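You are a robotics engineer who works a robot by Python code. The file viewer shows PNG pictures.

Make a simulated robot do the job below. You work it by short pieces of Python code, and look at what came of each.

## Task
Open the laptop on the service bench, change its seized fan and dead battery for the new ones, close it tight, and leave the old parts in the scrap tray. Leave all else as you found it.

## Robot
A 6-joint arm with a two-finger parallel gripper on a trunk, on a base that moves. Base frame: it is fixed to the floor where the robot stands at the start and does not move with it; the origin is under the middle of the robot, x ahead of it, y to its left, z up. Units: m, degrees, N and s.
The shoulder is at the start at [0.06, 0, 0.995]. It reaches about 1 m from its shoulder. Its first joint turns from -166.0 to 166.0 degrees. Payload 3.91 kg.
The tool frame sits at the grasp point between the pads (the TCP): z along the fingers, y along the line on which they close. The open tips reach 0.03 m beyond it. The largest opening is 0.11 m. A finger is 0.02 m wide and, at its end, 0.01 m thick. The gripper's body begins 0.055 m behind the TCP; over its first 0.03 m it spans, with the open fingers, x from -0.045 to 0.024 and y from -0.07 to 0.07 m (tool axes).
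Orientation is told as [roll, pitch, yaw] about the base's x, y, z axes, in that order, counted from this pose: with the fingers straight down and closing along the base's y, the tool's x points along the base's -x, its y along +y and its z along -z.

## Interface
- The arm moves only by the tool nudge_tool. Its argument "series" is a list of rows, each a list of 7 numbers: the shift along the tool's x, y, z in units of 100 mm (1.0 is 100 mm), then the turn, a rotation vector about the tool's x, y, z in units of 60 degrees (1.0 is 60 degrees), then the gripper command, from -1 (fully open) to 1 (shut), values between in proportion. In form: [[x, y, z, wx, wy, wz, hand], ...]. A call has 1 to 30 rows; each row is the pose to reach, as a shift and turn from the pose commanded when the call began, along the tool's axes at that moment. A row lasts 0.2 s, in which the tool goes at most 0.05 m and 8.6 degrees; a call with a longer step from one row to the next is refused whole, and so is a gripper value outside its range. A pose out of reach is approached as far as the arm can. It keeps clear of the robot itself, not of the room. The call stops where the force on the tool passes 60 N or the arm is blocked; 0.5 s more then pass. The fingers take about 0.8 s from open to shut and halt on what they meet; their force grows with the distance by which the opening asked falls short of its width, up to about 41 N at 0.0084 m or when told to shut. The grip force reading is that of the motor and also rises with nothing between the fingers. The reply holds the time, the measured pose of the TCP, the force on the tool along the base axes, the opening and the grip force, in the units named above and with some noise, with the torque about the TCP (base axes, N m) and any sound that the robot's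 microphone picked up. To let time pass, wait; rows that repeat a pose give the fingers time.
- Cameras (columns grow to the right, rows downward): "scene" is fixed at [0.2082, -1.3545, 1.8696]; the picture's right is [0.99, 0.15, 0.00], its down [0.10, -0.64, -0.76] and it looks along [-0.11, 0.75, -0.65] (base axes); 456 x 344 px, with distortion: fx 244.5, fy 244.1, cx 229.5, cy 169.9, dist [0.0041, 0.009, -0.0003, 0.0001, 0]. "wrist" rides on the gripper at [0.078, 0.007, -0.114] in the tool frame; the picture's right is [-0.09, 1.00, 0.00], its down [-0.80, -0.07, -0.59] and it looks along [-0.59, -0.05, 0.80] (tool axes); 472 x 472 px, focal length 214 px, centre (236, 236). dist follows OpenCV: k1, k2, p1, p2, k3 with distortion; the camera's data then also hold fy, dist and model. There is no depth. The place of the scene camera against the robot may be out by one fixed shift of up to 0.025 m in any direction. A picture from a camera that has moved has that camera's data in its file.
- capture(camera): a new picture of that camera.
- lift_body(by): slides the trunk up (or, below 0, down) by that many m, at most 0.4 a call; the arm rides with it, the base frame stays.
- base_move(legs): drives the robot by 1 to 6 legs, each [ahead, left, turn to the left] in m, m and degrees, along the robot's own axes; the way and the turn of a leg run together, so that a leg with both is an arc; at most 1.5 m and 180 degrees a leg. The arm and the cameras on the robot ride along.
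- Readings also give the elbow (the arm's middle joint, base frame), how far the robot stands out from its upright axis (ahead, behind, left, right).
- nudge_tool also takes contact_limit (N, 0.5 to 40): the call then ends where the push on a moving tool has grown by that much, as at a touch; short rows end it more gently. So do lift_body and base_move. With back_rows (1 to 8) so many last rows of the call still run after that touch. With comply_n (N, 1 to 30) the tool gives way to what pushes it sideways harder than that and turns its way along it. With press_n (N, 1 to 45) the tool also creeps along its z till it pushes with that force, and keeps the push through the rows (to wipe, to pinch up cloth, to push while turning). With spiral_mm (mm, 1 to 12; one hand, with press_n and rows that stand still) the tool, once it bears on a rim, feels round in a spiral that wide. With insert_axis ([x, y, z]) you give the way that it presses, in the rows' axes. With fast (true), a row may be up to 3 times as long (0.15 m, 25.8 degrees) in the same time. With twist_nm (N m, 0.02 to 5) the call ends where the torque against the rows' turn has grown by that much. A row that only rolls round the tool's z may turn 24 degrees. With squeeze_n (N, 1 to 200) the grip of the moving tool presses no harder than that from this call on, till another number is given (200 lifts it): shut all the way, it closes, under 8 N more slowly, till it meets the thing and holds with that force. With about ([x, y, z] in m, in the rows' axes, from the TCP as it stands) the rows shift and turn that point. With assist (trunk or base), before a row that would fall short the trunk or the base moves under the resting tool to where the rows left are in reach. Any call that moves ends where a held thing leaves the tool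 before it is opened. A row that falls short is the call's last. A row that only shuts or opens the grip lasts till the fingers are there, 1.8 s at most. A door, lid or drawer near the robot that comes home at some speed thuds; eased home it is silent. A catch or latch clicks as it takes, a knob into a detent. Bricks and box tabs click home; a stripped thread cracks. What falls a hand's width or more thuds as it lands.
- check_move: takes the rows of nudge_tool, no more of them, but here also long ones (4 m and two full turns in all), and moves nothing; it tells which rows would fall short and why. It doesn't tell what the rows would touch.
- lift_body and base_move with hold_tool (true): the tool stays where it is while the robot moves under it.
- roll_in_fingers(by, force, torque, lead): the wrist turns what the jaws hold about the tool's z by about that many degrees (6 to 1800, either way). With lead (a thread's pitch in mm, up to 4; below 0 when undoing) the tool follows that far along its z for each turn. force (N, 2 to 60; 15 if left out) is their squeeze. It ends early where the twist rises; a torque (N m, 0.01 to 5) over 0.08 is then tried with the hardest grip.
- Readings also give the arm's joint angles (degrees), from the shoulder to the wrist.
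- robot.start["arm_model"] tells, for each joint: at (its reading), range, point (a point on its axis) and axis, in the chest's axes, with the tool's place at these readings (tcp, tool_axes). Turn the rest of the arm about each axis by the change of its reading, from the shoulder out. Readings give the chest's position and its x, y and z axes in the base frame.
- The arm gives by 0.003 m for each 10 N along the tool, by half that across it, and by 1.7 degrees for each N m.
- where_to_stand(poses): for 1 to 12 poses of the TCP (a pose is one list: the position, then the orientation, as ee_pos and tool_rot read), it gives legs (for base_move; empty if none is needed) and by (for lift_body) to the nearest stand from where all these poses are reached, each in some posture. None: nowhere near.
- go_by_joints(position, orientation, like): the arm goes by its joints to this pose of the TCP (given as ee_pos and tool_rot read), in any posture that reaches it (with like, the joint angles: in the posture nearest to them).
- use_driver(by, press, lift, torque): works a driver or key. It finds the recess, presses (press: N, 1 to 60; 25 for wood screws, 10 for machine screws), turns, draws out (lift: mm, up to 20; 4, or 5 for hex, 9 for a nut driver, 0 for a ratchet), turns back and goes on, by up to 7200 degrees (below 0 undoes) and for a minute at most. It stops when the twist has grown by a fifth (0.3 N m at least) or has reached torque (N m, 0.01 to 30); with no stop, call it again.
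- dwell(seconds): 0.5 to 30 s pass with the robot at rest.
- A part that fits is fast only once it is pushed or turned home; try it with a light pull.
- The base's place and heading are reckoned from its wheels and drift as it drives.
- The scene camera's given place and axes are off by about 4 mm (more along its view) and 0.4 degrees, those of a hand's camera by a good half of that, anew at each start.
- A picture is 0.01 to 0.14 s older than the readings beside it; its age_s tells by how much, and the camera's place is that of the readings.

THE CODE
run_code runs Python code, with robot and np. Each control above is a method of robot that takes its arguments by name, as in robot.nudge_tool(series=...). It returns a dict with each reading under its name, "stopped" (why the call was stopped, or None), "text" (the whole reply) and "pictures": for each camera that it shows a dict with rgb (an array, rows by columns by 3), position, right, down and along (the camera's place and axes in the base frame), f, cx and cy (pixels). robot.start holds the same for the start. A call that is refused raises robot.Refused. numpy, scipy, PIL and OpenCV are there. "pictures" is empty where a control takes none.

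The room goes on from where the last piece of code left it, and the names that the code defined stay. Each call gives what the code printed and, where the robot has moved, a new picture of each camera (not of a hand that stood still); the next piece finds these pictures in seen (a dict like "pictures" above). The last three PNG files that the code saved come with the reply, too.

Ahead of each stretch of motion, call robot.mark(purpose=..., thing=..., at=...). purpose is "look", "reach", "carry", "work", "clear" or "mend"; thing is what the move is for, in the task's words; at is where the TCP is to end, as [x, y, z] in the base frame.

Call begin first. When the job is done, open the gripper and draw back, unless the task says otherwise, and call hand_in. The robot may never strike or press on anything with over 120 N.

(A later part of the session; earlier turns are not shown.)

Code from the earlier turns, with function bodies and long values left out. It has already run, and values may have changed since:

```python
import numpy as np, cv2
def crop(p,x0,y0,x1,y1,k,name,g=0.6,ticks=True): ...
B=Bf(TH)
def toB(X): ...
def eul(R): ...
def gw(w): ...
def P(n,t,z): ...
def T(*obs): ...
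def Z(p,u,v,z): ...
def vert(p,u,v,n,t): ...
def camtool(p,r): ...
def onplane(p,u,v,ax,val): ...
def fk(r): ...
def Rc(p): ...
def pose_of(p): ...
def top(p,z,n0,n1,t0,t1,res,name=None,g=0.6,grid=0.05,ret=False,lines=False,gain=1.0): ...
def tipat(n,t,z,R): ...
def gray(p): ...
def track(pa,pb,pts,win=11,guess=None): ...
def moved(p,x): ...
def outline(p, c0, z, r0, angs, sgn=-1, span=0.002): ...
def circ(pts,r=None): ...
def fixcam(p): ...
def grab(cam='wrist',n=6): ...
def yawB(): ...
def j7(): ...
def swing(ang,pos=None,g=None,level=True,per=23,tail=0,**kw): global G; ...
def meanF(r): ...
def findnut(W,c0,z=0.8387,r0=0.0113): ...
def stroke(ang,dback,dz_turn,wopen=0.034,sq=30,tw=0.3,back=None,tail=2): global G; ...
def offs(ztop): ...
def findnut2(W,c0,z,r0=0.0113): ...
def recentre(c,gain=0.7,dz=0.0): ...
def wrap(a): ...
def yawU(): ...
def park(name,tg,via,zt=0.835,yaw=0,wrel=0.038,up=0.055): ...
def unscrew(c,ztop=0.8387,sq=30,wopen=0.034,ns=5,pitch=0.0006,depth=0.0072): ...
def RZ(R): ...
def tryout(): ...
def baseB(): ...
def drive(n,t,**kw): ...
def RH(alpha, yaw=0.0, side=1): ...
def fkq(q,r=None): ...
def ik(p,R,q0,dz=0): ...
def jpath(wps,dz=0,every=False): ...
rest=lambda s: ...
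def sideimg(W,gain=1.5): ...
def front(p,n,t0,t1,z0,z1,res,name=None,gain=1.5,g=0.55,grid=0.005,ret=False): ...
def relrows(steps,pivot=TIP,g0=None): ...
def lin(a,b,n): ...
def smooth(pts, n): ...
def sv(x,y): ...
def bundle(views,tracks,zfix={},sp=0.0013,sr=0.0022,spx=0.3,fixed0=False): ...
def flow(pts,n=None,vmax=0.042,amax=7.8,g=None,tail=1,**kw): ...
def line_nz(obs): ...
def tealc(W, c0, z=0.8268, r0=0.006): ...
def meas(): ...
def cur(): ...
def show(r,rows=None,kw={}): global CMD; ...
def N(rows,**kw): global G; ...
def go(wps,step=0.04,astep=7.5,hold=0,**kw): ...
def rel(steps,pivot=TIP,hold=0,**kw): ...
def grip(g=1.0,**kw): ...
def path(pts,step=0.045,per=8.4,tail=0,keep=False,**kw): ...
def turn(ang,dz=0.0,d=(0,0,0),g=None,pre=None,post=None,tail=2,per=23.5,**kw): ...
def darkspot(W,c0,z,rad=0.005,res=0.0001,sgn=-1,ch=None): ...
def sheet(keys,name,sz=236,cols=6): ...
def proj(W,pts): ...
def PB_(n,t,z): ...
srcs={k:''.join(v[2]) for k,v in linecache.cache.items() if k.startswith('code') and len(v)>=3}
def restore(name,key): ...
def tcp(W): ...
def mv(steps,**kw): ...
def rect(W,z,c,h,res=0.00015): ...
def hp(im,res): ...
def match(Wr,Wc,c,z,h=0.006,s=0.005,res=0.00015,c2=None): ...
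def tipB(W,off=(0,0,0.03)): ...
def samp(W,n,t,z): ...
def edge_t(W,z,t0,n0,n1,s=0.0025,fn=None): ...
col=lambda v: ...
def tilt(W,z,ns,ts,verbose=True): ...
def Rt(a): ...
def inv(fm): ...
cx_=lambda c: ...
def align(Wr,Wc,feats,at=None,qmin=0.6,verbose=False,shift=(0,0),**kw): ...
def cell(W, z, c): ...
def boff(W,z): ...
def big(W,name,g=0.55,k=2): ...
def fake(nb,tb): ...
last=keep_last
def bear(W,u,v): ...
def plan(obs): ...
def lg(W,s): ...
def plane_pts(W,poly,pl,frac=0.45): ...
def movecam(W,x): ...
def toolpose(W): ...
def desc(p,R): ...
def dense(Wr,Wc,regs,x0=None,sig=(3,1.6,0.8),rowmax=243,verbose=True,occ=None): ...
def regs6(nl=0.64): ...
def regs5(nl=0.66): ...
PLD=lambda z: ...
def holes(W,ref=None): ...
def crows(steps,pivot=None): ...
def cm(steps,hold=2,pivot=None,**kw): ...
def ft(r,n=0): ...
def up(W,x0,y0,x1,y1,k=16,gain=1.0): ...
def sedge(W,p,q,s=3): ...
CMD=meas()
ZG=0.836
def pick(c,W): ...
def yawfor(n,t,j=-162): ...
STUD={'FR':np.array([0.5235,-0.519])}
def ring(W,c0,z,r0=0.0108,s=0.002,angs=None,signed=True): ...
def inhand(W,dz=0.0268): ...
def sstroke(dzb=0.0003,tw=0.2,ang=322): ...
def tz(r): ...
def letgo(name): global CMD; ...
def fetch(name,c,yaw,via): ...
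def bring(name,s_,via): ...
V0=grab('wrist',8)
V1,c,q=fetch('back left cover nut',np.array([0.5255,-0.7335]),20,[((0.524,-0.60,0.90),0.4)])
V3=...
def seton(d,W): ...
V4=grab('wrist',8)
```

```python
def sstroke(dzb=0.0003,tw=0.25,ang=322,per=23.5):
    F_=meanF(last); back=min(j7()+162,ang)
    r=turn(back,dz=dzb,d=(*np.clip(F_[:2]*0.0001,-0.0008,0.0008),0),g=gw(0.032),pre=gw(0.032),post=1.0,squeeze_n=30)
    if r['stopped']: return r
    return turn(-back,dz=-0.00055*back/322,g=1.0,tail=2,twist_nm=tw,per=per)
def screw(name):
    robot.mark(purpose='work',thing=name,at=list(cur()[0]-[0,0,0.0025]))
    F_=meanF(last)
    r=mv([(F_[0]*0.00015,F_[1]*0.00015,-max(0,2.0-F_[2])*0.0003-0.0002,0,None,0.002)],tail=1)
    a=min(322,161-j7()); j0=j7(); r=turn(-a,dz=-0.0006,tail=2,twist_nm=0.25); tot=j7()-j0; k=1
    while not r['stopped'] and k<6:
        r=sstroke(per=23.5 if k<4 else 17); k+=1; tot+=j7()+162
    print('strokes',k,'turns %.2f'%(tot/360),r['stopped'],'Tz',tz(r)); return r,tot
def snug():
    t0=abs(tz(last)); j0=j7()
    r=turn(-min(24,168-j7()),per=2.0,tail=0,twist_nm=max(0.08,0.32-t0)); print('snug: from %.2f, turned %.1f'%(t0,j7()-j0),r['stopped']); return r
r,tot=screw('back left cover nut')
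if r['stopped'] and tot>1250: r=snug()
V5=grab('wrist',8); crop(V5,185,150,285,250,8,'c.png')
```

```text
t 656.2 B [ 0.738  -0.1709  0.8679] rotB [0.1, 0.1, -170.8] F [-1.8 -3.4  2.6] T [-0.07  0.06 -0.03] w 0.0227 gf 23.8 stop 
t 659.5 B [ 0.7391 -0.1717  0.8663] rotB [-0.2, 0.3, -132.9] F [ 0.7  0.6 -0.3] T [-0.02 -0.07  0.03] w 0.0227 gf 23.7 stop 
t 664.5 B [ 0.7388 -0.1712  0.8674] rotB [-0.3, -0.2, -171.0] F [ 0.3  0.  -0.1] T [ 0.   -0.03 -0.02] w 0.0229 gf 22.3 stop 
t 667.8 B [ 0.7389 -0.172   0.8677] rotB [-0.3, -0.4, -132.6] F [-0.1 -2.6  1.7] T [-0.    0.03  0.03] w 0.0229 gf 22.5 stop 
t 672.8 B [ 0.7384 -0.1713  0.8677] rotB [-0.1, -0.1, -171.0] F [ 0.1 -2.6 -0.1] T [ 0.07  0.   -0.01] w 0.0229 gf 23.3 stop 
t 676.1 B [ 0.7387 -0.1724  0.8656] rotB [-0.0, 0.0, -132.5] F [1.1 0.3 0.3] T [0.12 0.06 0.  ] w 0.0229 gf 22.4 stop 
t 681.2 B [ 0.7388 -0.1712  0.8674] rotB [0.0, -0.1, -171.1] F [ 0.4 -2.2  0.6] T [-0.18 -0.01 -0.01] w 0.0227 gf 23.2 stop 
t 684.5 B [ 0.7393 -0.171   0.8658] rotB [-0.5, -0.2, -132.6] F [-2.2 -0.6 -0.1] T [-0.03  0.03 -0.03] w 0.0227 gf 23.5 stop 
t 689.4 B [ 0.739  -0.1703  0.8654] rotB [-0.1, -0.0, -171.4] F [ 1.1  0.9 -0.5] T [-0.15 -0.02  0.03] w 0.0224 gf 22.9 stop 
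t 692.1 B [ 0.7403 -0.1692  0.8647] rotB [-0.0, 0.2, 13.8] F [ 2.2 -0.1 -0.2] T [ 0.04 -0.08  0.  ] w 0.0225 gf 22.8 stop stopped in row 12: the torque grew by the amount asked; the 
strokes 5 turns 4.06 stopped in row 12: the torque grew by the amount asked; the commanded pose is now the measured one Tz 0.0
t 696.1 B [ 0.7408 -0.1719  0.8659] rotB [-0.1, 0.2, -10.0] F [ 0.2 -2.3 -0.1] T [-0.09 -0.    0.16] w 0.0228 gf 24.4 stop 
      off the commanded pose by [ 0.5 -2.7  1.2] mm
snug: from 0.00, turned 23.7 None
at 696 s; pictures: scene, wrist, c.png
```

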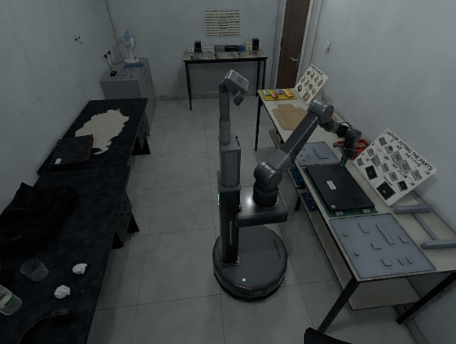

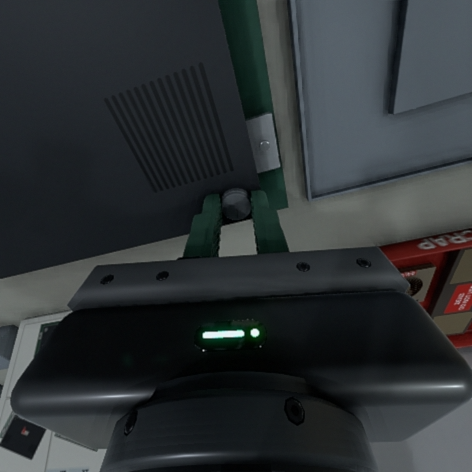

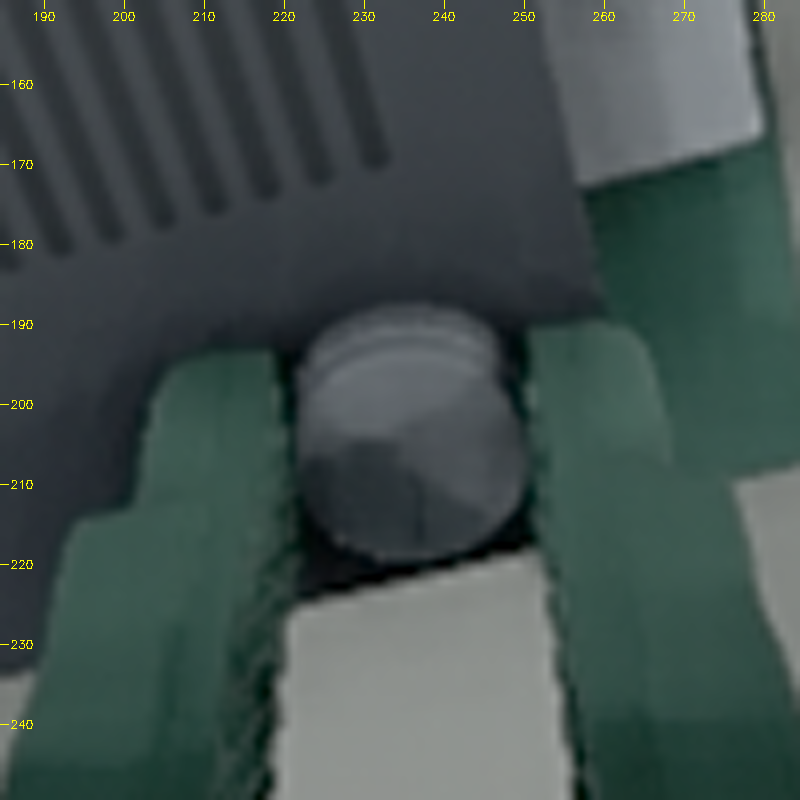

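```python
r=grip(1.0,squeeze_n=200); t0=tz(r); j0=j7()
r=turn(-40,per=2.5,tail=1,twist_nm=max(0.1,0.35-t0)); print('from %.2f turned %.1f'%(t0,j7()-j0),r['stopped'],tz(r))
print(r['text'][-300:])
```

```text
t 696.6 B [ 0.7396 -0.1708  0.8644] rotB [-0.3, 0.3, -10.3] F [ 0.5 -2.7 -0.1] T [0.15 0.   0.18] w 0.0229 gf 40.1 stop 
      off the commanded pose by [-0.7 -1.6 -0.3] mm
t 699.6 B [ 0.7395 -0.171   0.865 ] rotB [-0.5, 0.1, -27.6] F [0.3 2.  0. ] T [ 0.28 -0.17 -0.12] w 0.0219 gf 37.1 stop stopped in row 8: the torque grew by the amount asked; the c
from 0.18 turned 17.4 stopped in row 8: the torque grew by the amount asked; the commanded pose is now the measured one -0.12
eading: [0.2069, -0.3544, 18.2]
stands out: [0.694, 0.28, 0.309, 0.28]
chest position: [0.2098, -0.351, 0.9952]
chest axes: [[0.9493, 0.3145, -0.0017], [-0.3145, 0.9493, -0.0009], [0.0014, 0.0014, 1.0]]
stopped in row 8: the torque grew by the amount asked; the commanded pose is now the measured one
at 700 s; pictures: scene, wrist
```

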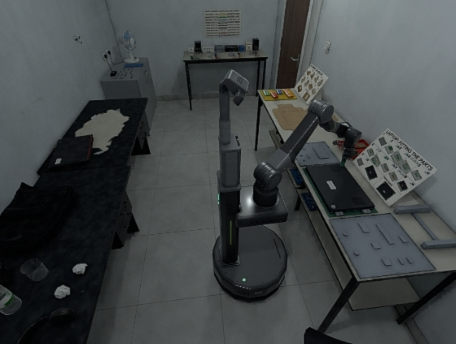

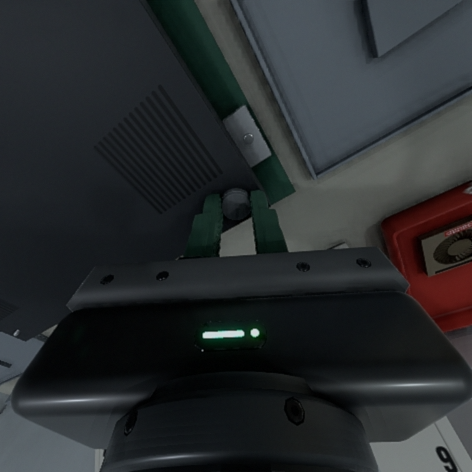

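```python
def firm(goal=0.30,step=2.0,nmax=8):
    out=[]
    for i in range(nmax):
        r=N([[0,0,0,0,0,step/60,1.0]]*2,squeeze_n=200); out.append((j7(),round(tz(r),2),r['grip_width']))
        if 'heard' in r['text']: print(r['text'].split('\n')[-1])
        if tz(r)>=goal: break
    print(out); return r
r=firm()
```

```text
t 700.0 B [ 0.7394 -0.1707  0.8662] rotB [-0.4, 0.1, -28.7] F [ 1.6  1.2 -0.2] T [ 0.12 -0.08  0.33] w 0.0219 gf 37.4 stop 
[(55.8, np.float64(0.33), 0.0219)]
at 700 s; pictures: scene, wrist
```

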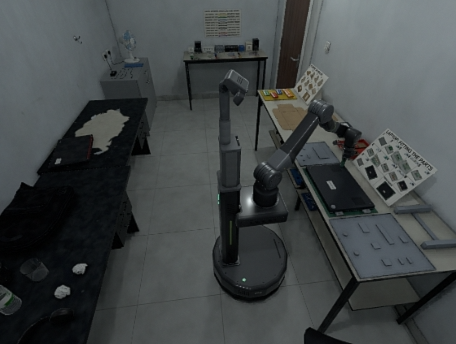

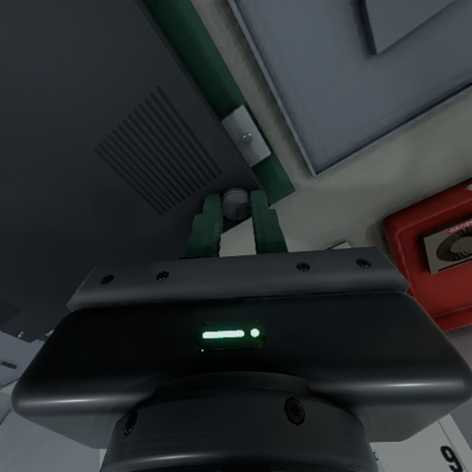

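```python
letgo('back left cover nut')
V6=grab('wrist',8)
V7,c,q=fetch('back right cover nut',np.array([0.5262,-0.678]),88,[((0.715,-0.23,0.905),0.12),((0.57,-0.57,0.91),0.8)])
if q>0.65:
    V8=pick(c,V7); r=grip(1.0,squeeze_n=30)
    if 0.021<r['grip_width']<0.024:
        STUD['BR']=np.array([0.7418,-0.5165])
        V9=bring('back right cover nut',STUD['BR'],[((0.56,-0.65,0.90),0.3),((0.70,-0.545,0.91),0.85)])
```

```text
t 701.5 B [ 0.7387 -0.1701  0.8889] rotB [-0.1, -0.2, -29.3] F [-0.8 -0.4  0.4] T [-0.04  0.02  0.  ] w 0.0358 gf 0.1 stop 
      off the commanded pose by [-0.7  0.6 -1.3] mm
t 706.1 B [ 0.5235 -0.6765  0.8597] rotB [0.1, -0.2, 87.2] F [-0.2 -0.7 -0.1] T [0.   0.01 0.01] w 0.0358 gf 0.1 stop 
      off the commanded pose by [-2.7  1.5 -2.3] mm
t 707.2 B [ 0.5216 -0.6746  0.8489] rotB [0.0, -0.3, 87.0] F [-0.7 -0.2 -0.5] T [ 0.04 -0.03  0.04] w 0.0358 gf 0.0 stop 
      off the commanded pose by [-2.8  2.  -0.7] mm
   nut [ 0.5256 -0.6773] 0.83
t 709.0 B [ 0.5244 -0.6753  0.8364] rotB [0.0, -0.3, 87.2] F [ 0.4  0.3 -0.1] T [-0.02 -0.03 -0.02] w 0.0358 gf 0.0 stop 
      off the commanded pose by [-1.9  2.1 -0.1] mm
   nut off the axis [ 1.34 -0.41] 0.86 z 0.8364
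t 710.0 B [ 0.5232 -0.677   0.8382] rotB [0.3, 0.0, 87.6] F [0.4 0.1 0.2] T [0.02 0.02 0.01] w 0.0225 gf 26.6 stop 
      off the commanded pose by [-1.8  0.3  1. ] mm
t 712.7 B [ 0.7388 -0.5216  0.9062] rotB [-0.1, 0.2, 156.3] F [-0.4 -1.3 -0.4] T [0.03 0.   0.  ] w 0.0225 gf 26.3 stop 
      off the commanded pose by [-3.  -2.1  0.2] mm
t 714.6 B [ 0.7397 -0.5185  0.8984] rotB [0.1, 0.2, 156.4] F [-0.6 -0.   0.1] T [-0.03 -0.    0.02] w 0.0225 gf 26.6 stop 
      off the commanded pose by [-1.3 -1.2 -0.3] mm
(array([ 0.73967669, -0.51850389,  0.89843824]), array([1.1000e-01, 1.8000e-01, 1.5639e+02])) [ 0.73974172 -0.51859523  0.86843845] -162.1 in hand (array([0.00070997, 0.00012622]), 0.9)
at 715 s; pictures: scene, wrist, b.png, a.png
```

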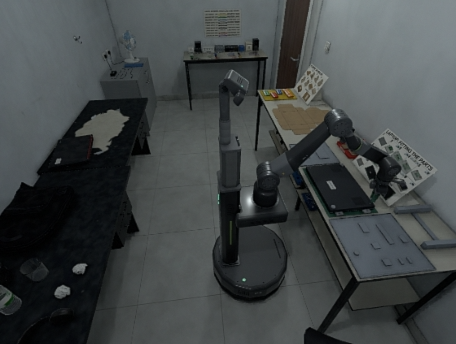

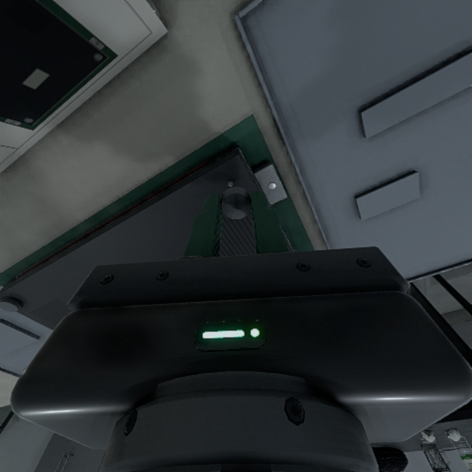

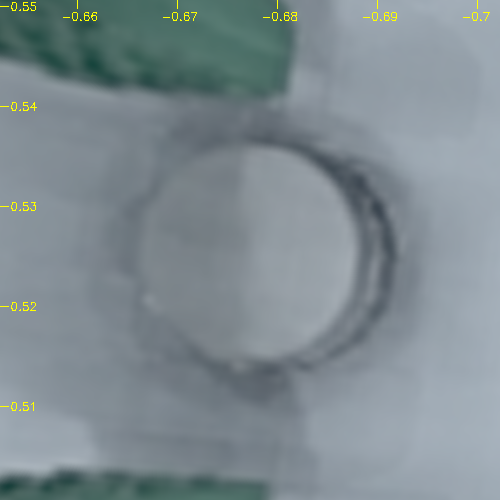

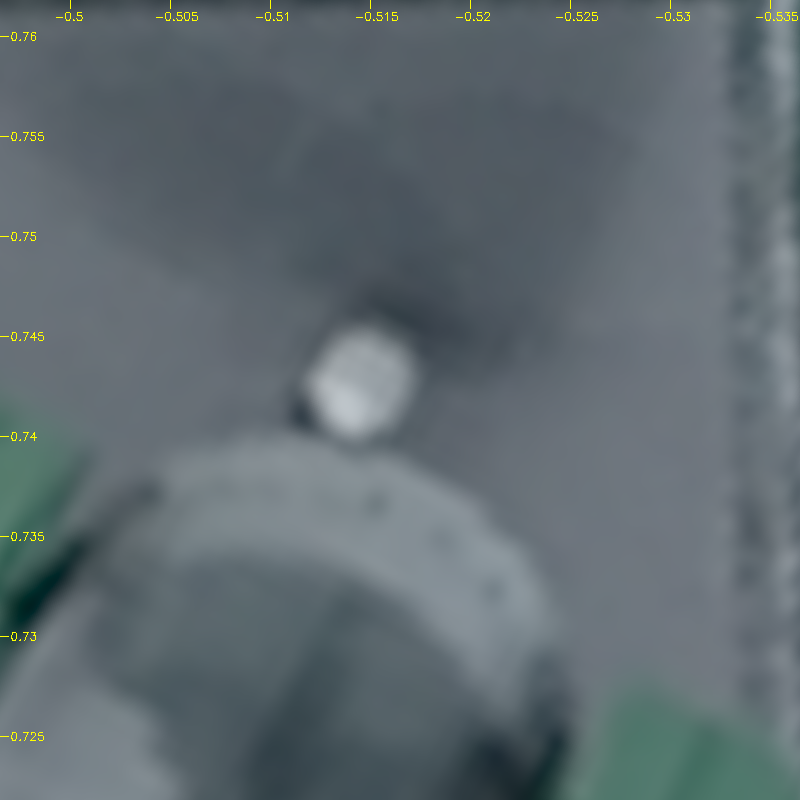

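```python
dz=0.8755-tcp(V9)[0][2]
r=mv([(0.0033,0.0034,-0.008,0,None,0.004),(0.0033,0.0034,dz,0,None,0.003)],tail=1)
e=np.array([0.7434,-0.5149])-tipB(grab('wrist',1))[:2]; print(e)
k_=0.5 if np.hypot(*e)>0.0009 else 0
r=mv([(e[0]*k_,e[1]*k_,-0.001,0,None,0.0012),(e[0]*k_,e[1]*k_,-0.012,0,None,0.0012)],contact_limit=3); print(r['stopped'])
V10=grab('wrist',8); crop(V10,185,150,285,250,8,'c.png')
```

```text
t 716.5 B [ 0.7432 -0.5144  0.8771] rotB [0.1, 0.2, 156.3] F [-0.8  0.6  0.5] T [ 0.05 -0.    0.  ] w 0.0225 gf 26.7 stop 
[ 0.00012603 -0.00039204]
t 719.0 B [ 0.7413 -0.5151  0.8672] rotB [0.1, 0.0, 156.4] F [-2.9  0.5  0.1] T [ 0.01  0.05 -0.03] w 0.0225 gf 26.3 stop stopped in row 10: the force on the tool changed by as much 
stopped in row 10: the force on the tool changed by as much as was asked; the commanded pose now lies on the row's line, as far along as the tool got
at 719 s; pictures: scene, wrist, c.png
```

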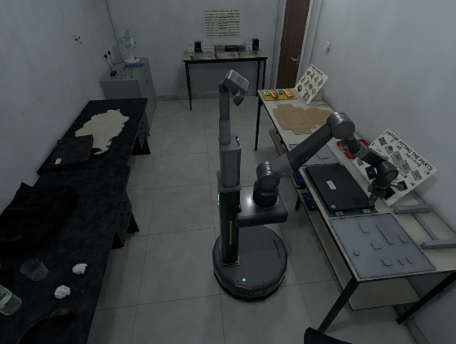

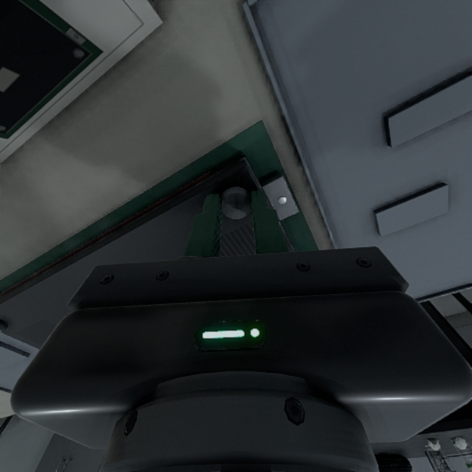

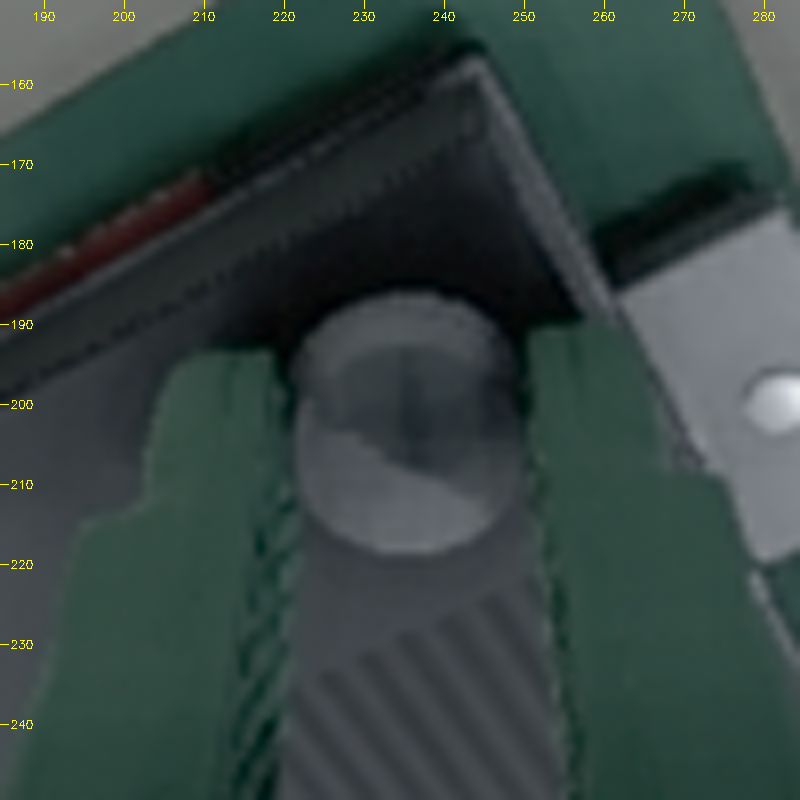

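```python
def screw(name):
    robot.mark(purpose='work',thing=name,at=list(cur()[0]-[0,0,0.0025]))
    F_=meanF(last)
    r=mv([(F_[0]*0.00015,F_[1]*0.00015,-max(0,2.0-F_[2])*0.0003-0.0002,0,None,0.002)],tail=1)
    a=min(322,161-j7()); j0=j7(); r=turn(-a,dz=-0.0006,tail=2,twist_nm=0.25); tot=j7()-j0; k=1
    while not r['stopped'] and k<4:
        r=sstroke(dzb=0.0004); k+=1; tot+=j7()+162
    if not r['stopped']:
        F_=meanF(last)
        r=turn(j7()+162,dz=0.0004,d=(*np.clip(F_[:2]*0.0001,-0.0008,0.0008),0),g=gw(0.032),pre=gw(0.032),post=1.0,squeeze_n=200)
        angs=np.r_[22*np.arange(1,7),132+6*np.arange(1,25)]
        r=N([[0,0,0.0055*a/322,0,0,a/60,1.0] for a in angs],twist_nm=0.22); k+=1; tot+=j7()+162
    print('strokes',k,'turns %.2f'%(tot/360),r['stopped'],'Tz',tz(r)); return r,tot
r,tot=screw('back right cover nut')
if r['stopped'] and tot>1250: r=firm(step=2.5,nmax=6)
V11=grab('wrist',8); crop(V11,185,150,285,250,8,'c.png')
```

```text
t 719.4 B [ 0.7413 -0.5151  0.8672] rotB [0.1, 0.0, 156.4] F [-3.2  0.7  3.1] T [ 0.02  0.09 -0.03] w 0.0225 gf 26.1 stop 
t 722.9 B [ 0.7433 -0.5163  0.8669] rotB [0.2, -0.1, -165.6] F [-1.8 -2.8  4.5] T [-0.07 -0.    0.01] w 0.0225 gf 26.9 stop 
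      off the commanded pose by [ 2.5 -1.2  1.1] mm
t 727.8 B [ 0.7432 -0.5152  0.8672] rotB [-0.1, -0.2, 156.7] F [ 0.1  0.4 -0.1] T [ 0.03 -0.02  0.04] w 0.0218 gf 27.4 stop 
      off the commanded pose by [1.5 0.1 0.6] mm
t 731.1 B [ 0.7425 -0.5156  0.8665] rotB [0.2, 0.1, -166.1] F [-2.2 -1.5  0.2] T [-0.08  0.14 -0.06] w 0.0218 gf 26.8 stop 
t 736.6 B [ 0.7429 -0.5142  0.8662] rotB [-0.2, -0.0, 156.4] F [ 0.2 -2.2 -0.2] T [-0.11  0.03 -0.01] w 0.0225 gf 23.7 stop 
      off the commanded pose by [ 1.4  1.2 -0.3] mm
t 739.9 B [ 0.7429 -0.5155  0.8656] rotB [-0.0, -0.2, -165.9] F [-2.1 -1.9  0. ] T [-0.02  0.05  0.02] w 0.0221 gf 23.8 stop 
t 745.5 B [ 0.743  -0.514   0.8666] rotB [-0.3, 0.0, 156.5] F [0.3 1.  2.3] T [ 0.01 -0.01  0.05] w 0.0226 gf 23.3 stop 
      off the commanded pose by [1.8 1.6 0.3] mm
t 748.8 B [ 0.7423 -0.5149  0.8655] rotB [0.2, 0.2, -165.8] F [ 1.  -0.9  0.2] T [-0.05 -0.06 -0.03] w 0.0226 gf 22.9 stop 
t 753.6 B [ 0.7411 -0.5135  0.8656] rotB [-0.2, 0.1, 157.1] F [1.3 1.1 0.3] T [-0.08  0.   -0.02] w 0.0227 gf 41.2 stop 
t 757.0 B [ 0.7446 -0.5147  0.8657] rotB [0.1, -0.7, -18.4] F [0.3 1.2 0.3] T [ 0.06 -0.08 -0.18] w 0.0227 gf 40.7 stop stopped in row 14: the torque grew by the amount asked; the 
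strokes 5 turns 4.07 stopped in row 14: the torque grew by the amount asked; the commanded pose is now the measured one Tz -0.18
t 757.5 B [ 0.746  -0.5143  0.8664] rotB [-0.1, -0.5, -20.0] F [ 0.5 -2.  -0.2] T [ 0.23 -0.08  0.21] w 0.0227 gf 40.9 stop 
      off the commanded pose by [1.4 0.4 0.7] mm
t 758.1 B [ 0.7465 -0.5149  0.8663] rotB [-0.0, -0.2, -22.4] F [-2.3 -2.  -0.4] T [-0.14  0.1   0.25] w 0.0227 gf 40.4 stop 
      off the commanded pose by [ 1.9 -0.2  0.6] mm
t 758.6 B [ 0.7462 -0.5152  0.8651] rotB [0.0, -0.2, -25.0] F [-1.8 -2.7 -1.5] T [-0.07  0.08  0.25] w 0.0227 gf 41.2 stop 
      off the commanded pose by [ 1.6 -0.5 -0.6] mm
t 759.1 B [ 0.7454 -0.515   0.8655] rotB [-0.0, -0.7, -27.5] F [ 0.9 -3.4 -2.4] T [-0.08 -0.04  0.27] w 0.0224 gf 41.0 stop 
t 759.6 B [ 0.7457 -0.5157  0.8663] rotB [-0.1, -0.4, -30.1] F [-0.3 -2.7 -3.6] T [-0.1 -0.   0.2] w 0.0225 gf 41.5 stop 
      off the commanded pose by [ 1.1 -1.   0.6] mm
t 760.1 B [ 0.7468 -0.5162  0.8662] rotB [-0.0, -0.4, -32.4] F [ 0.  -1.  -0.7] T [ 0.03 -0.02  0.17] w 0.0221 gf 40.9 stop 
      off the commanded pose by [ 1.4 -0.9  0.3] mm
[(14.7, np.float64(0.21), 0.0227), (16.9, np.float64(0.25), 0.0227), (19.7, np.float64(0.25), 0.0227), (22.1, np.float64(0.27), 0.0224), (24.8, np.float64(0.2), 0.0225), (27.1, np.float64(0.17), 0.0221)]
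at 760 s; pictures: scene, wrist, c.png
```

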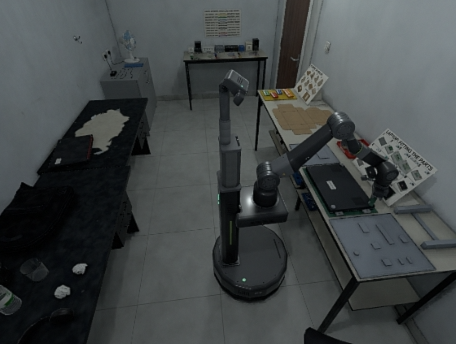

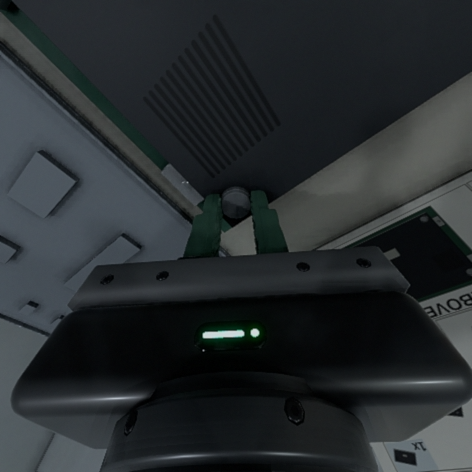

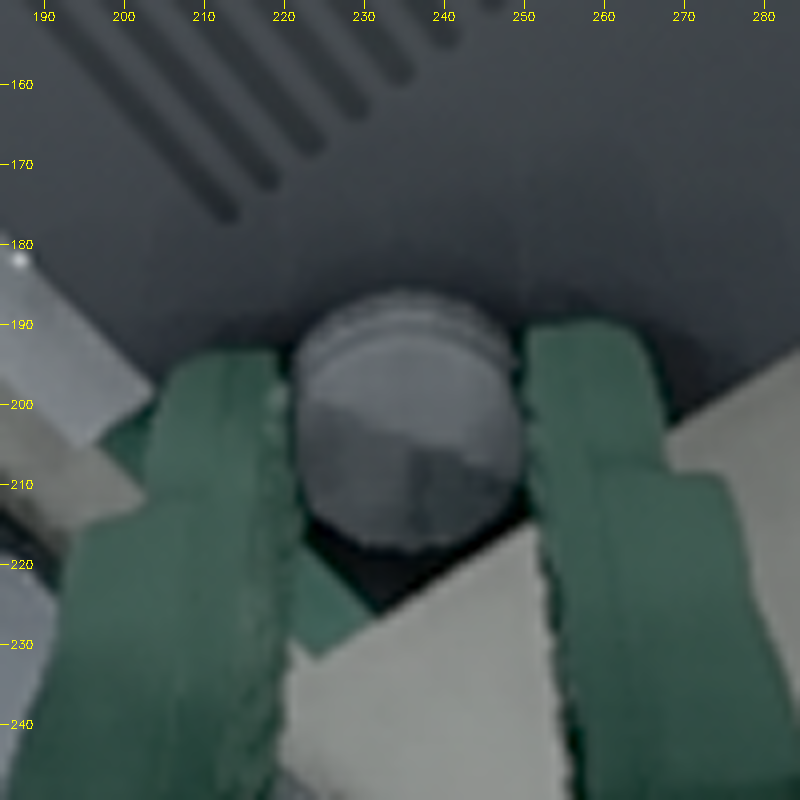

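```python
r=firm(step=2.5,nmax=5)
```

```text
t 760.6 B [ 0.7457 -0.5158  0.8661] rotB [-0.3, -0.2, -35.1] F [-3.1 -1.7 -0.9] T [-0.03 -0.02  0.17] w 0.022 gf 41.2 stop 
t 761.2 B [ 0.7465 -0.5149  0.8657] rotB [-0.1, -0.3, -37.7] F [-1.7 -3.4  0.5] T [-0.08 -0.04  0.19] w 0.0218 gf 41.2 stop 
t 761.8 B [ 0.7456 -0.5163  0.8667] rotB [0.0, -0.5, -40.2] F [ 0.1 -3.   1.8] T [-0.23  0.13  0.2 ] w 0.0218 gf 40.9 stop 
t 762.2 B [ 0.7465 -0.5169  0.8657] rotB [-0.1, -0.5, -42.2] F [ 0.1 -1.9  2.3] T [-0.17  0.11  0.34] w 0.0217 gf 41.3 stop 
      off the commanded pose by [ 1.  -1.6 -0.2] mm
[(29.9, np.float64(0.17), 0.022), (32.4, np.float64(0.19), 0.0218), (34.9, np.float64(0.2), 0.0218), (37.0, np.float64(0.34), 0.0217)]
at 762 s; pictures: scene, wrist
```

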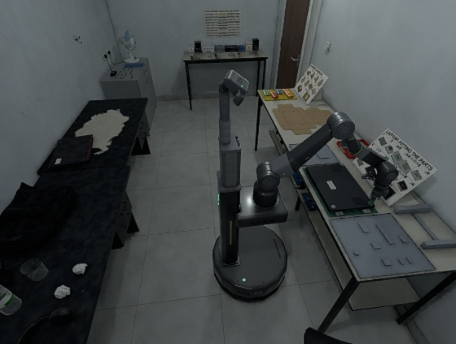

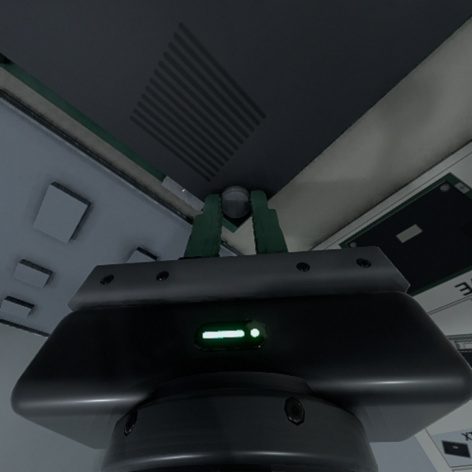

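```python
letgo('back right cover nut')
V12=grab('wrist',8)
c=np.array([0.5248,-0.5178])
robot.mark(purpose='reach',thing='front right cover nut',at=list(P(*c,0.8655)))
r=flow([((0.70,-0.516,0.897),-37),((c[0]+0.012,c[1],0.895),-17),((c[0],c[1],0.885),-16)],tail=0)
r=path([(P(c[0],c[1],0.878),0,None,0.003)],tail=1)
V13=grab('wrist',8); c1,q=ring(V13,c,0.8387,s=0.004,signed=False); c2,e2=findnut(V13,c); print(c1,q,c2,e2,tipB(V13))
d=(c1+c2)/2-tipB(V13)[:2]; dz=0.8655-tcp(V13)[0][2]
if np.hypot(*(c1-c2))<0.001:
    r=mv([(d[0]*0.85,d[1]*0.85,-0.003,0,None,0.002),(d[0]*0.85,d[1]*0.85,dz,0,None,0.003)],tail=1,contact_limit=3)
    r=grip(1.0,squeeze_n=200)
    robot.mark(purpose='work',thing='front right cover nut',at=list(P(*c,0.8655)))
    r=firm(step=2.5,nmax=8)
top(V13,0.8387,0.49,0.56,-0.555,-0.485,0.0001,'c.png',grid=0.01,gain=2.0)
```

```text
t 763.7 B [ 0.7464 -0.515   0.8895] rotB [0.4, 0.2, -43.0] F [-0.9 -0.9  0.1] T [-0.02  0.01 -0.01] w 0.0357 gf 0.1 stop 
      off the commanded pose by [-0.   1.9 -0.2] mm
t 765.7 B [ 0.5225 -0.5133  0.8875] rotB [0.2, -0.3, -16.9] F [-0.2  0.8  0.2] T [ 0.01  0.04 -0.03] w 0.0357 gf 0.2 stop 
      off the commanded pose by [-2.3  4.5  2.5] mm
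t 766.7 B [ 0.5228 -0.514   0.8801] rotB [0.2, -0.2, -17.1] F [ 0.  -0.2 -0.3] T [-0.02 -0.01  0.02] w 0.0357 gf 0.1 stop 
      off the commanded pose by [-1.2  2.3  1.3] mm
[ 0.5252 -0.5196] 0.95 [ 0.52512133 -0.51963264] 0.00016363424822343715 [ 0.52291135 -0.51393664  0.8501261 ]
t 768.5 B [ 0.5254 -0.5163  0.865 ] rotB [0.2, -0.2, -17.1] F [0.9 0.  0.1] T [-0.03 -0.    0.  ] w 0.0357 gf 0.1 stop 
      off the commanded pose by [-0.3  2.9  0.5] mm
t 769.3 B [ 0.5252 -0.5188  0.8636] rotB [0.2, -0.1, -16.6] F [-0.4 -1.6 -0.1] T [-0.15  0.06  0.04] w 0.0222 gf 40.7 stop 
t 770.0 B [ 0.5255 -0.5187  0.8642] rotB [0.1, -0.1, -18.7] F [-1.7 -3.2 -0.3] T [-0.07 -0.1   0.32] w 0.0222 gf 41.3 stop 
[(9.2, np.float64(0.32), 0.0222)]
at 770 s; pictures: scene, wrist, c.png
```

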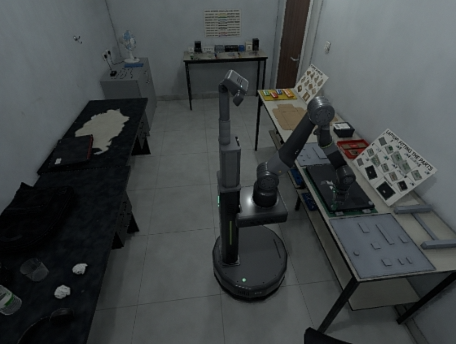

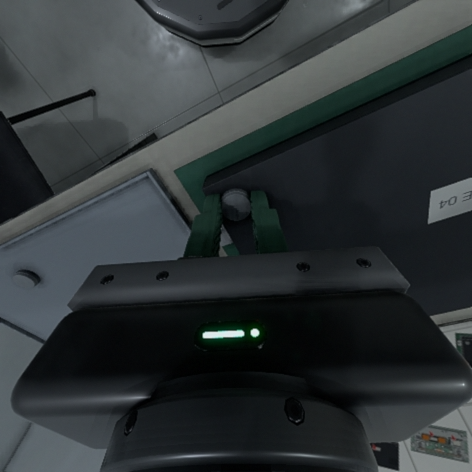

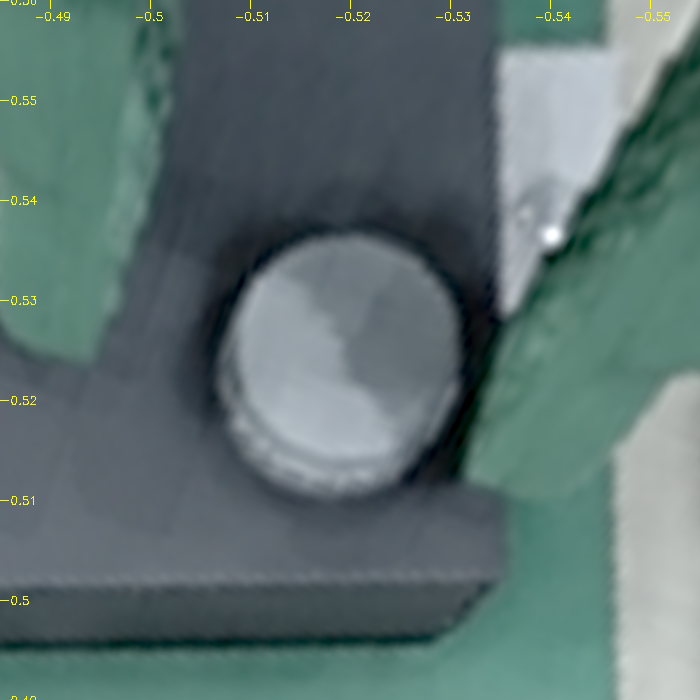

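```python
letgo('front right cover nut')
V14,c,q=fetch('front left cover nut',np.array([0.5262,-0.7875]),50,[((0.525,-0.62,0.902),0.4)])
if q>0.65:
    V15=pick(c,V14); r=grip(1.0,squeeze_n=30)
    if 0.021<r['grip_width']<0.024:
        STUD['FL']=np.array([0.5215,-0.1735])
        V16=bring('front left cover nut',STUD['FL'],[((0.526,-0.72,0.905),0.15),((0.523,-0.26,0.915),0.88)])
```

```text
t 771.5 B [ 0.5264 -0.5176  0.8874] rotB [0.1, 0.0, -19.3] F [ 0.9  0.  -0.1] T [-0.02 -0.02 -0.01] w 0.0362 gf 0.1 stop 
      off the commanded pose by [ 1.   1.2 -0.8] mm
t 774.3 B [ 0.5213 -0.7853  0.8598] rotB [0.5, -0.1, 49.2] F [-0.3  0.2 -0.2] T [ 0.05 -0.    0.03] w 0.0362 gf 0.1 stop 
      off the commanded pose by [-4.9  2.2 -2.2] mm
t 775.2 B [ 0.5214 -0.7861  0.8481] rotB [0.4, -0.0, 49.1] F [-0.9 -0.4  0.5] T [-0.    0.02 -0.02] w 0.0362 gf 0.0 stop 
      off the commanded pose by [-2.9  0.9 -1.1] mm
   nut [ 0.5283 -0.7872] 0.97
t 777.3 B [ 0.5298 -0.7861  0.837 ] rotB [0.5, -0.2, 49.2] F [-1.3  0.3  0.2] T [-0.02 -0.04  0.02] w 0.0362 gf 0.1 stop 
   nut off the axis [-0.01 -0.47] 0.97 z 0.837
t 778.5 B [ 0.5291 -0.7863  0.8366] rotB [0.0, -0.0, 49.1] F [-0.1 -0.1 -0.2] T [-0.02  0.02 -0.02] w 0.0227 gf 26.8 stop 
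t 783.3 B [ 0.5188 -0.1756  0.9047] rotB [0.2, 0.1, -157.3] F [-0.4  0.5  0. ] T [ 0.02 -0.02 -0.01] w 0.0227 gf 26.7 stop 
      off the commanded pose by [-2.7  0.9 -1.3] mm
t 785.3 B [ 0.5184 -0.1744  0.8983] rotB [0.2, 0.1, -156.7] F [-1.  -0.7  0. ] T [-0.01  0.    0.01] w 0.0227 gf 26.8 stop 
      off the commanded pose by [-1.9 -0.5 -0.4] mm
(array([ 0.51840359, -0.174399  ,  0.89829557]), array([ 2.2000e-01,  6.0000e-02, -1.5671e+02])) [ 0.51847729 -0.17449193  0.8682958 ] -162.3 in hand (array([0.00103714, 0.00011975]), 0.88)
at 785 s; pictures: scene, wrist, b.png, a.png
```

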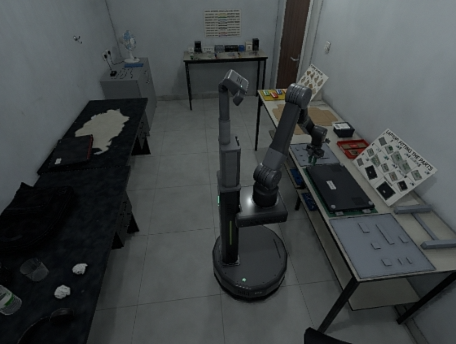

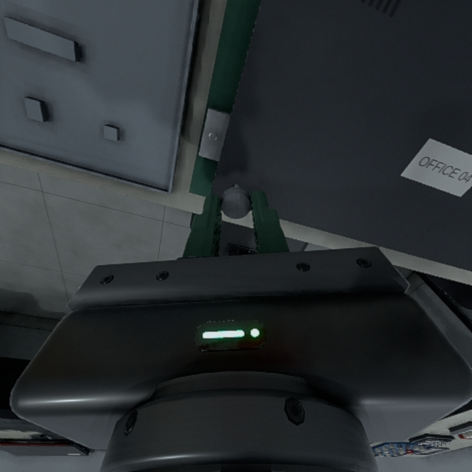

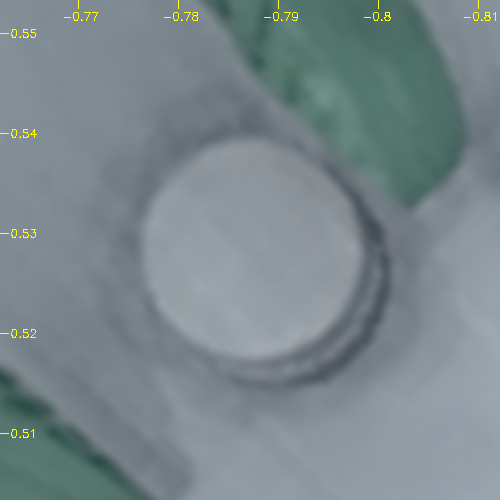

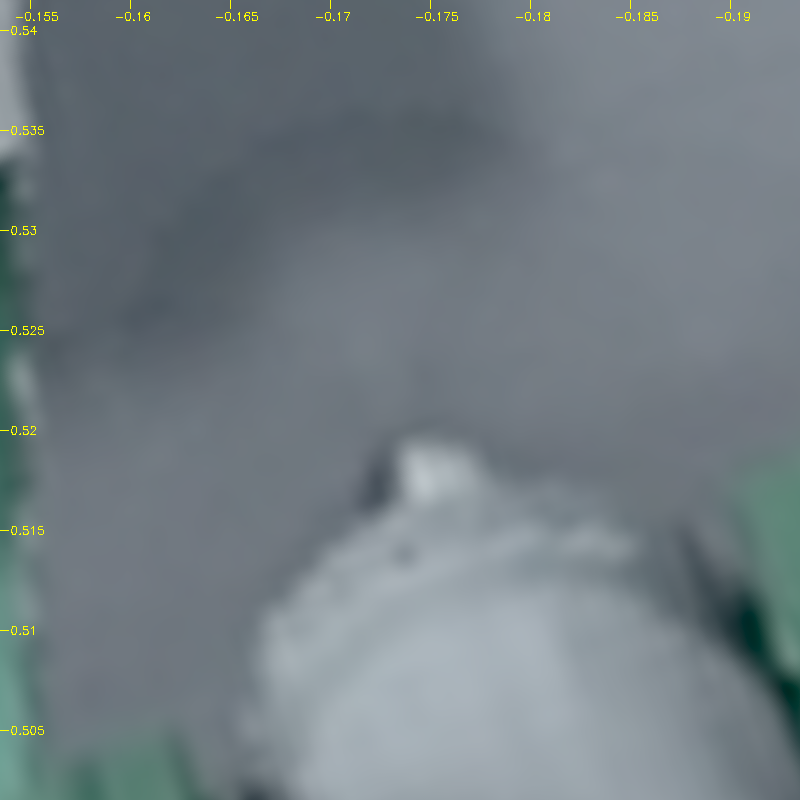

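```python
dz=0.8755-tcp(V16)[0][2]
r=mv([(-0.0015,-0.0012,-0.008,0,None,0.004),(-0.0015,-0.0012,dz,0,None,0.003)],tail=1)
V17=grab('wrist',8)
fFL=[(0.5505,-0.1425,0.816,0.005),(0.533,-0.1345,0.815,0.005),(0.571,-0.135,0.815,0.005),(0.58,-0.31,0.83,0.006),(0.605,-0.32,0.83,0.006),(0.66,-0.20,0.83,0.01)]
top(V16,0.816,0.47,0.68,-0.36,-0.10,0.0003,'a.png',grid=0.01,gain=1.8)
d,_,_=align(V16,V17,fFL,at=np.array([0.5167,-0.1759]),verbose=True)
print(tipB(V17))
```

```text
t 787.2 B [ 0.5195 -0.1751  0.8753] rotB [0.3, 0.1, -156.7] F [ 0.6  0.  -0.2] T [0.02 0.01 0.03] w 0.0227 gf 26.6 stop 
   (0.5505, -0.1425, 0.816, 0.005) [1.81 0.32] 0.87
   (0.533, -0.1345, 0.815, 0.005) [1.88 0.34] 0.94
   (0.571, -0.135, 0.815, 0.005) [1.7  0.27] 0.97
   (0.58, -0.31, 0.83, 0.006) [1.63 0.88] 1.0
   (0.605, -0.32, 0.83, 0.006) [1.43 5.1 ] 0.7
   (0.66, -0.2, 0.83, 0.01) [-4.63  1.94] 1.0
3 pts, rot 0.36 rms 0.18 mm; move by n -0.21 t 0.38 mm, yaw 0.35; true z 0.8792
[ 0.51957829 -0.17519105  0.84528285]
at 787 s; pictures: scene, wrist, a.png
```

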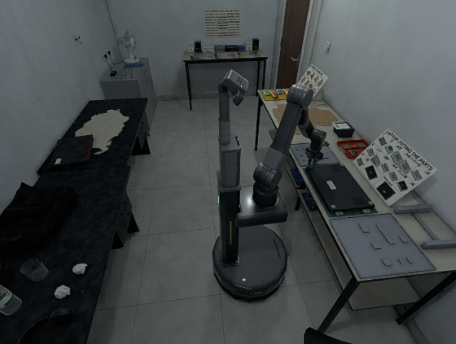

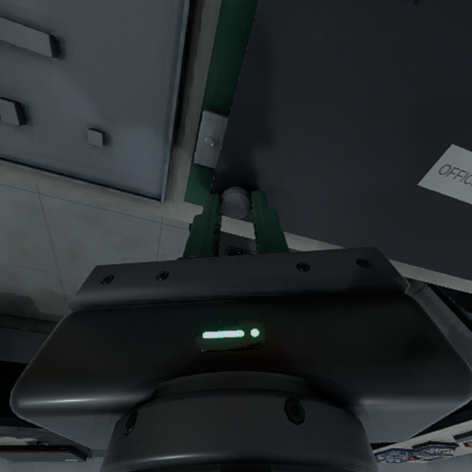

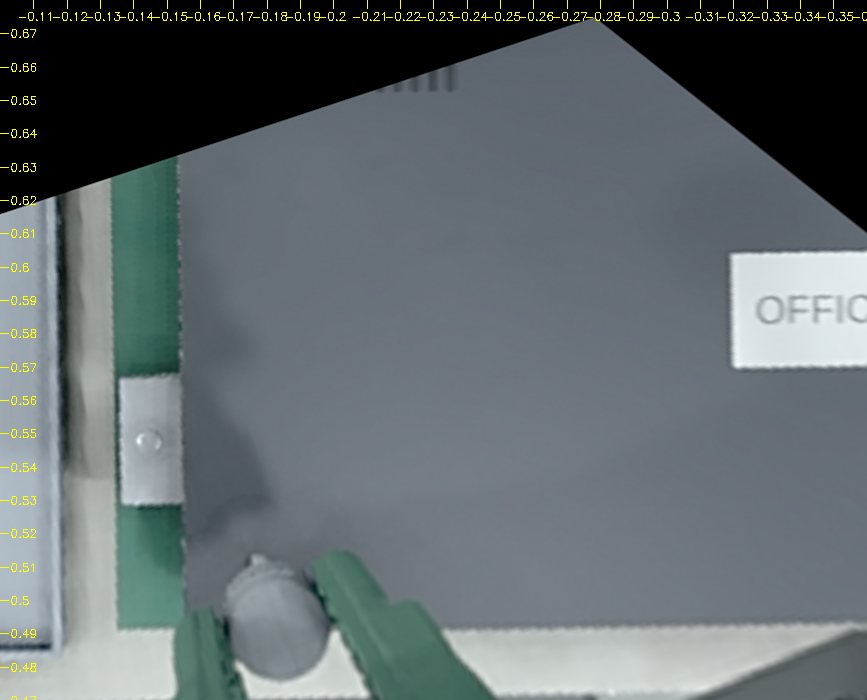

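```python
r=mv([(-0.0007,-0.0001,-0.001,0,None,0.0012),(-0.0007,-0.0001,-0.012,0,None,0.0012)],contact_limit=3); print(r['stopped'])
V18=grab('wrist',8); crop(V18,185,150,285,250,8,'c.png')
```

```text
t 789.6 B [ 0.5178 -0.1742  0.8676] rotB [-0.1, -0.1, -156.7] F [ 2.  -0.4 -0.5] T [-0.02 -0.06  0.02] w 0.0231 gf 26.3 stop stopped in row 10: the force on the tool changed by as much 
stopped in row 10: the force on the tool changed by as much as was asked; the commanded pose now lies on the row's line, as far along as the tool got
at 790 s; pictures: scene, wrist, c.png
```

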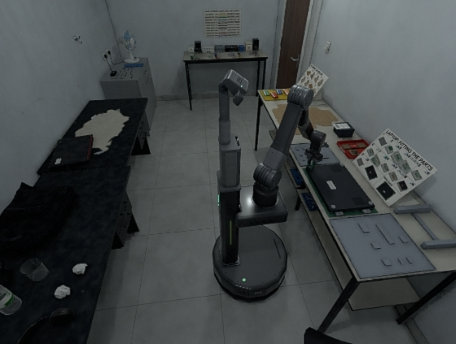

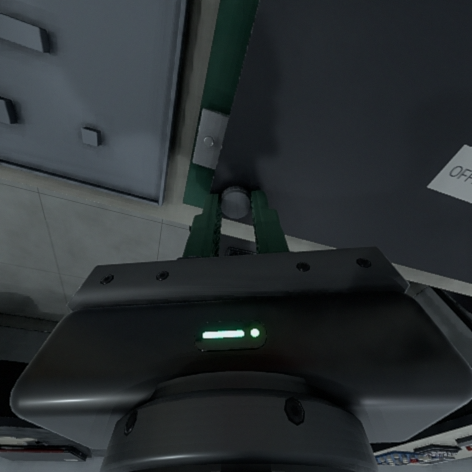

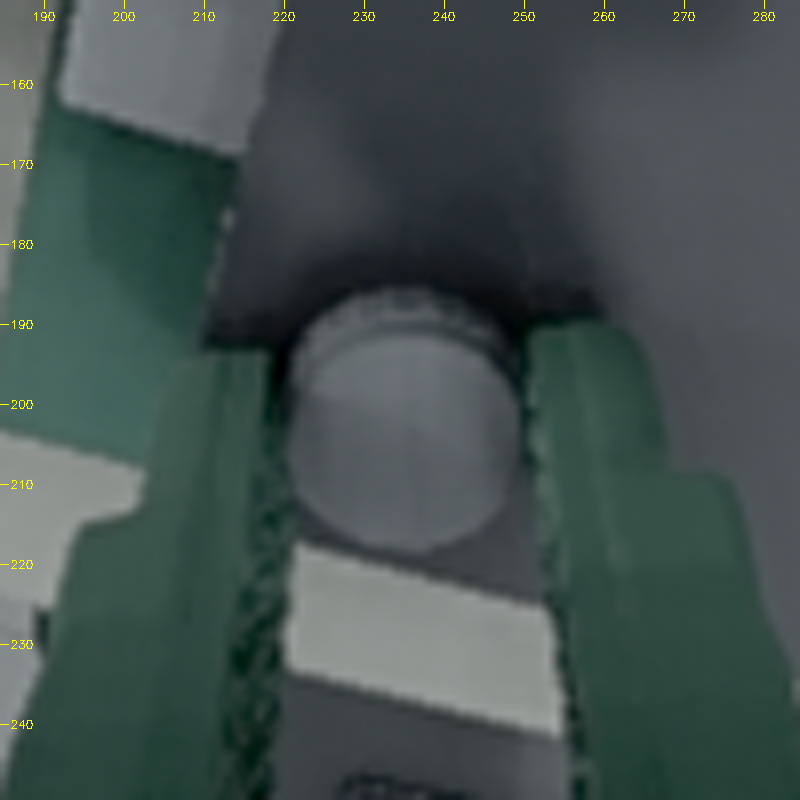

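```python
r,tot=screw('front left cover nut')
if r['stopped'] and tot>1250: r=firm(step=3.0,nmax=12)
V19=grab('wrist',8); crop(V19,185,150,285,250,8,'c.png')
```

```text
t 790.1 B [ 0.5178 -0.1742  0.8676] rotB [-0.2, -0.1, -156.7] F [-0.2  0.5  1.8] T [-0.    0.03  0.  ] w 0.0231 gf 26.5 stop 
t 793.5 B [ 0.5173 -0.1757  0.8667] rotB [0.3, 0.1, -119.0] F [ 0.6 -1.8  1.8] T [-0.05  0.    0.02] w 0.0228 gf 26.2 stop 
      off the commanded pose by [-0.8 -1.4  0.7] mm
t 799.4 B [ 0.5173 -0.1745  0.8673] rotB [0.1, 0.1, -157.1] F [-1.   0.7 -0.5] T [-0.02  0.04  0.03] w 0.0227 gf 23.9 stop 
t 802.7 B [ 0.5179 -0.1746  0.866 ] rotB [-0.1, 0.3, -119.0] F [-0.4  3.1  0.1] T [ 0.07  0.1  -0.02] w 0.0227 gf 24.5 stop 
t 807.9 B [ 0.5173 -0.1744  0.8663] rotB [-0.0, 0.2, -157.9] F [-0.7  4.1  0.2] T [ 0.1   0.09 -0.01] w 0.0222 gf 23.3 stop 
t 811.3 B [ 0.5188 -0.1763  0.8665] rotB [0.2, -0.1, -119.1] F [ 0.6 -2.2  0.2] T [-0.15 -0.06 -0.03] w 0.0224 gf 23.1 stop 
      off the commanded pose by [ 1.  -2.1  0.4] mm
t 816.7 B [ 0.5173 -0.1753  0.8668] rotB [-0.1, 0.0, -156.9] F [-1.2  1.7  1.8] T [-0.05  0.05  0.03] w 0.022 gf 22.9 stop 
t 820.0 B [ 0.5186 -0.1758  0.8671] rotB [0.3, 0.0, -118.9] F [ 2.9 -0.1  1.9] T [-0.04 -0.09  0.03] w 0.022 gf 23.0 stop 
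      off the commanded pose by [ 0.8 -1.4  1.2] mm
t 824.4 B [ 0.5176 -0.1751  0.8677] rotB [0.2, -0.1, -156.8] F [-1.2  1.5  1. ] T [ 0.01 -0.01  0.02] w 0.0223 gf 41.3 stop 
      off the commanded pose by [-0.5 -0.7  1.3] mm
t 828.0 B [ 0.5195 -0.1732  0.8667] rotB [0.2, -0.5, 26.0] F [-0.   1.4  0.4] T [ 0.17  0.01 -0.12] w 0.0216 gf 40.8 stop stopped in row 14: the torque grew by the amount asked; the 
strokes 5 turns 4.07 stopped in row 14: the torque grew by the amount asked; the commanded pose is now the measured one Tz -0.12
t 828.5 B [ 0.5194 -0.1738  0.8665] rotB [0.3, -0.4, 24.1] F [-0.5 -0.8  0.2] T [ 0.05 -0.01  0.18] w 0.0216 gf 40.6 stop 
t 829.1 B [ 0.5177 -0.1731  0.8665] rotB [0.3, -0.2, 21.2] F [-3.1  0.8  0.4] T [ 0.01 -0.01  0.26] w 0.0216 gf 41.2 stop 
      off the commanded pose by [-1.7  0.4 -0.1] mm
t 829.7 B [ 0.5201 -0.175   0.8675] rotB [0.4, -0.1, 18.0] F [-2.3  0.2  0.6] T [0.07 0.04 0.3 ] w 0.0216 gf 41.3 stop 
      off the commanded pose by [ 0.6 -1.5  0.9] mm
[(16.1, np.float64(0.18), 0.0216), (18.9, np.float64(0.26), 0.0216), (21.7, np.float64(0.3), 0.0216)]
at 830 s; pictures: scene, wrist, c.png
```

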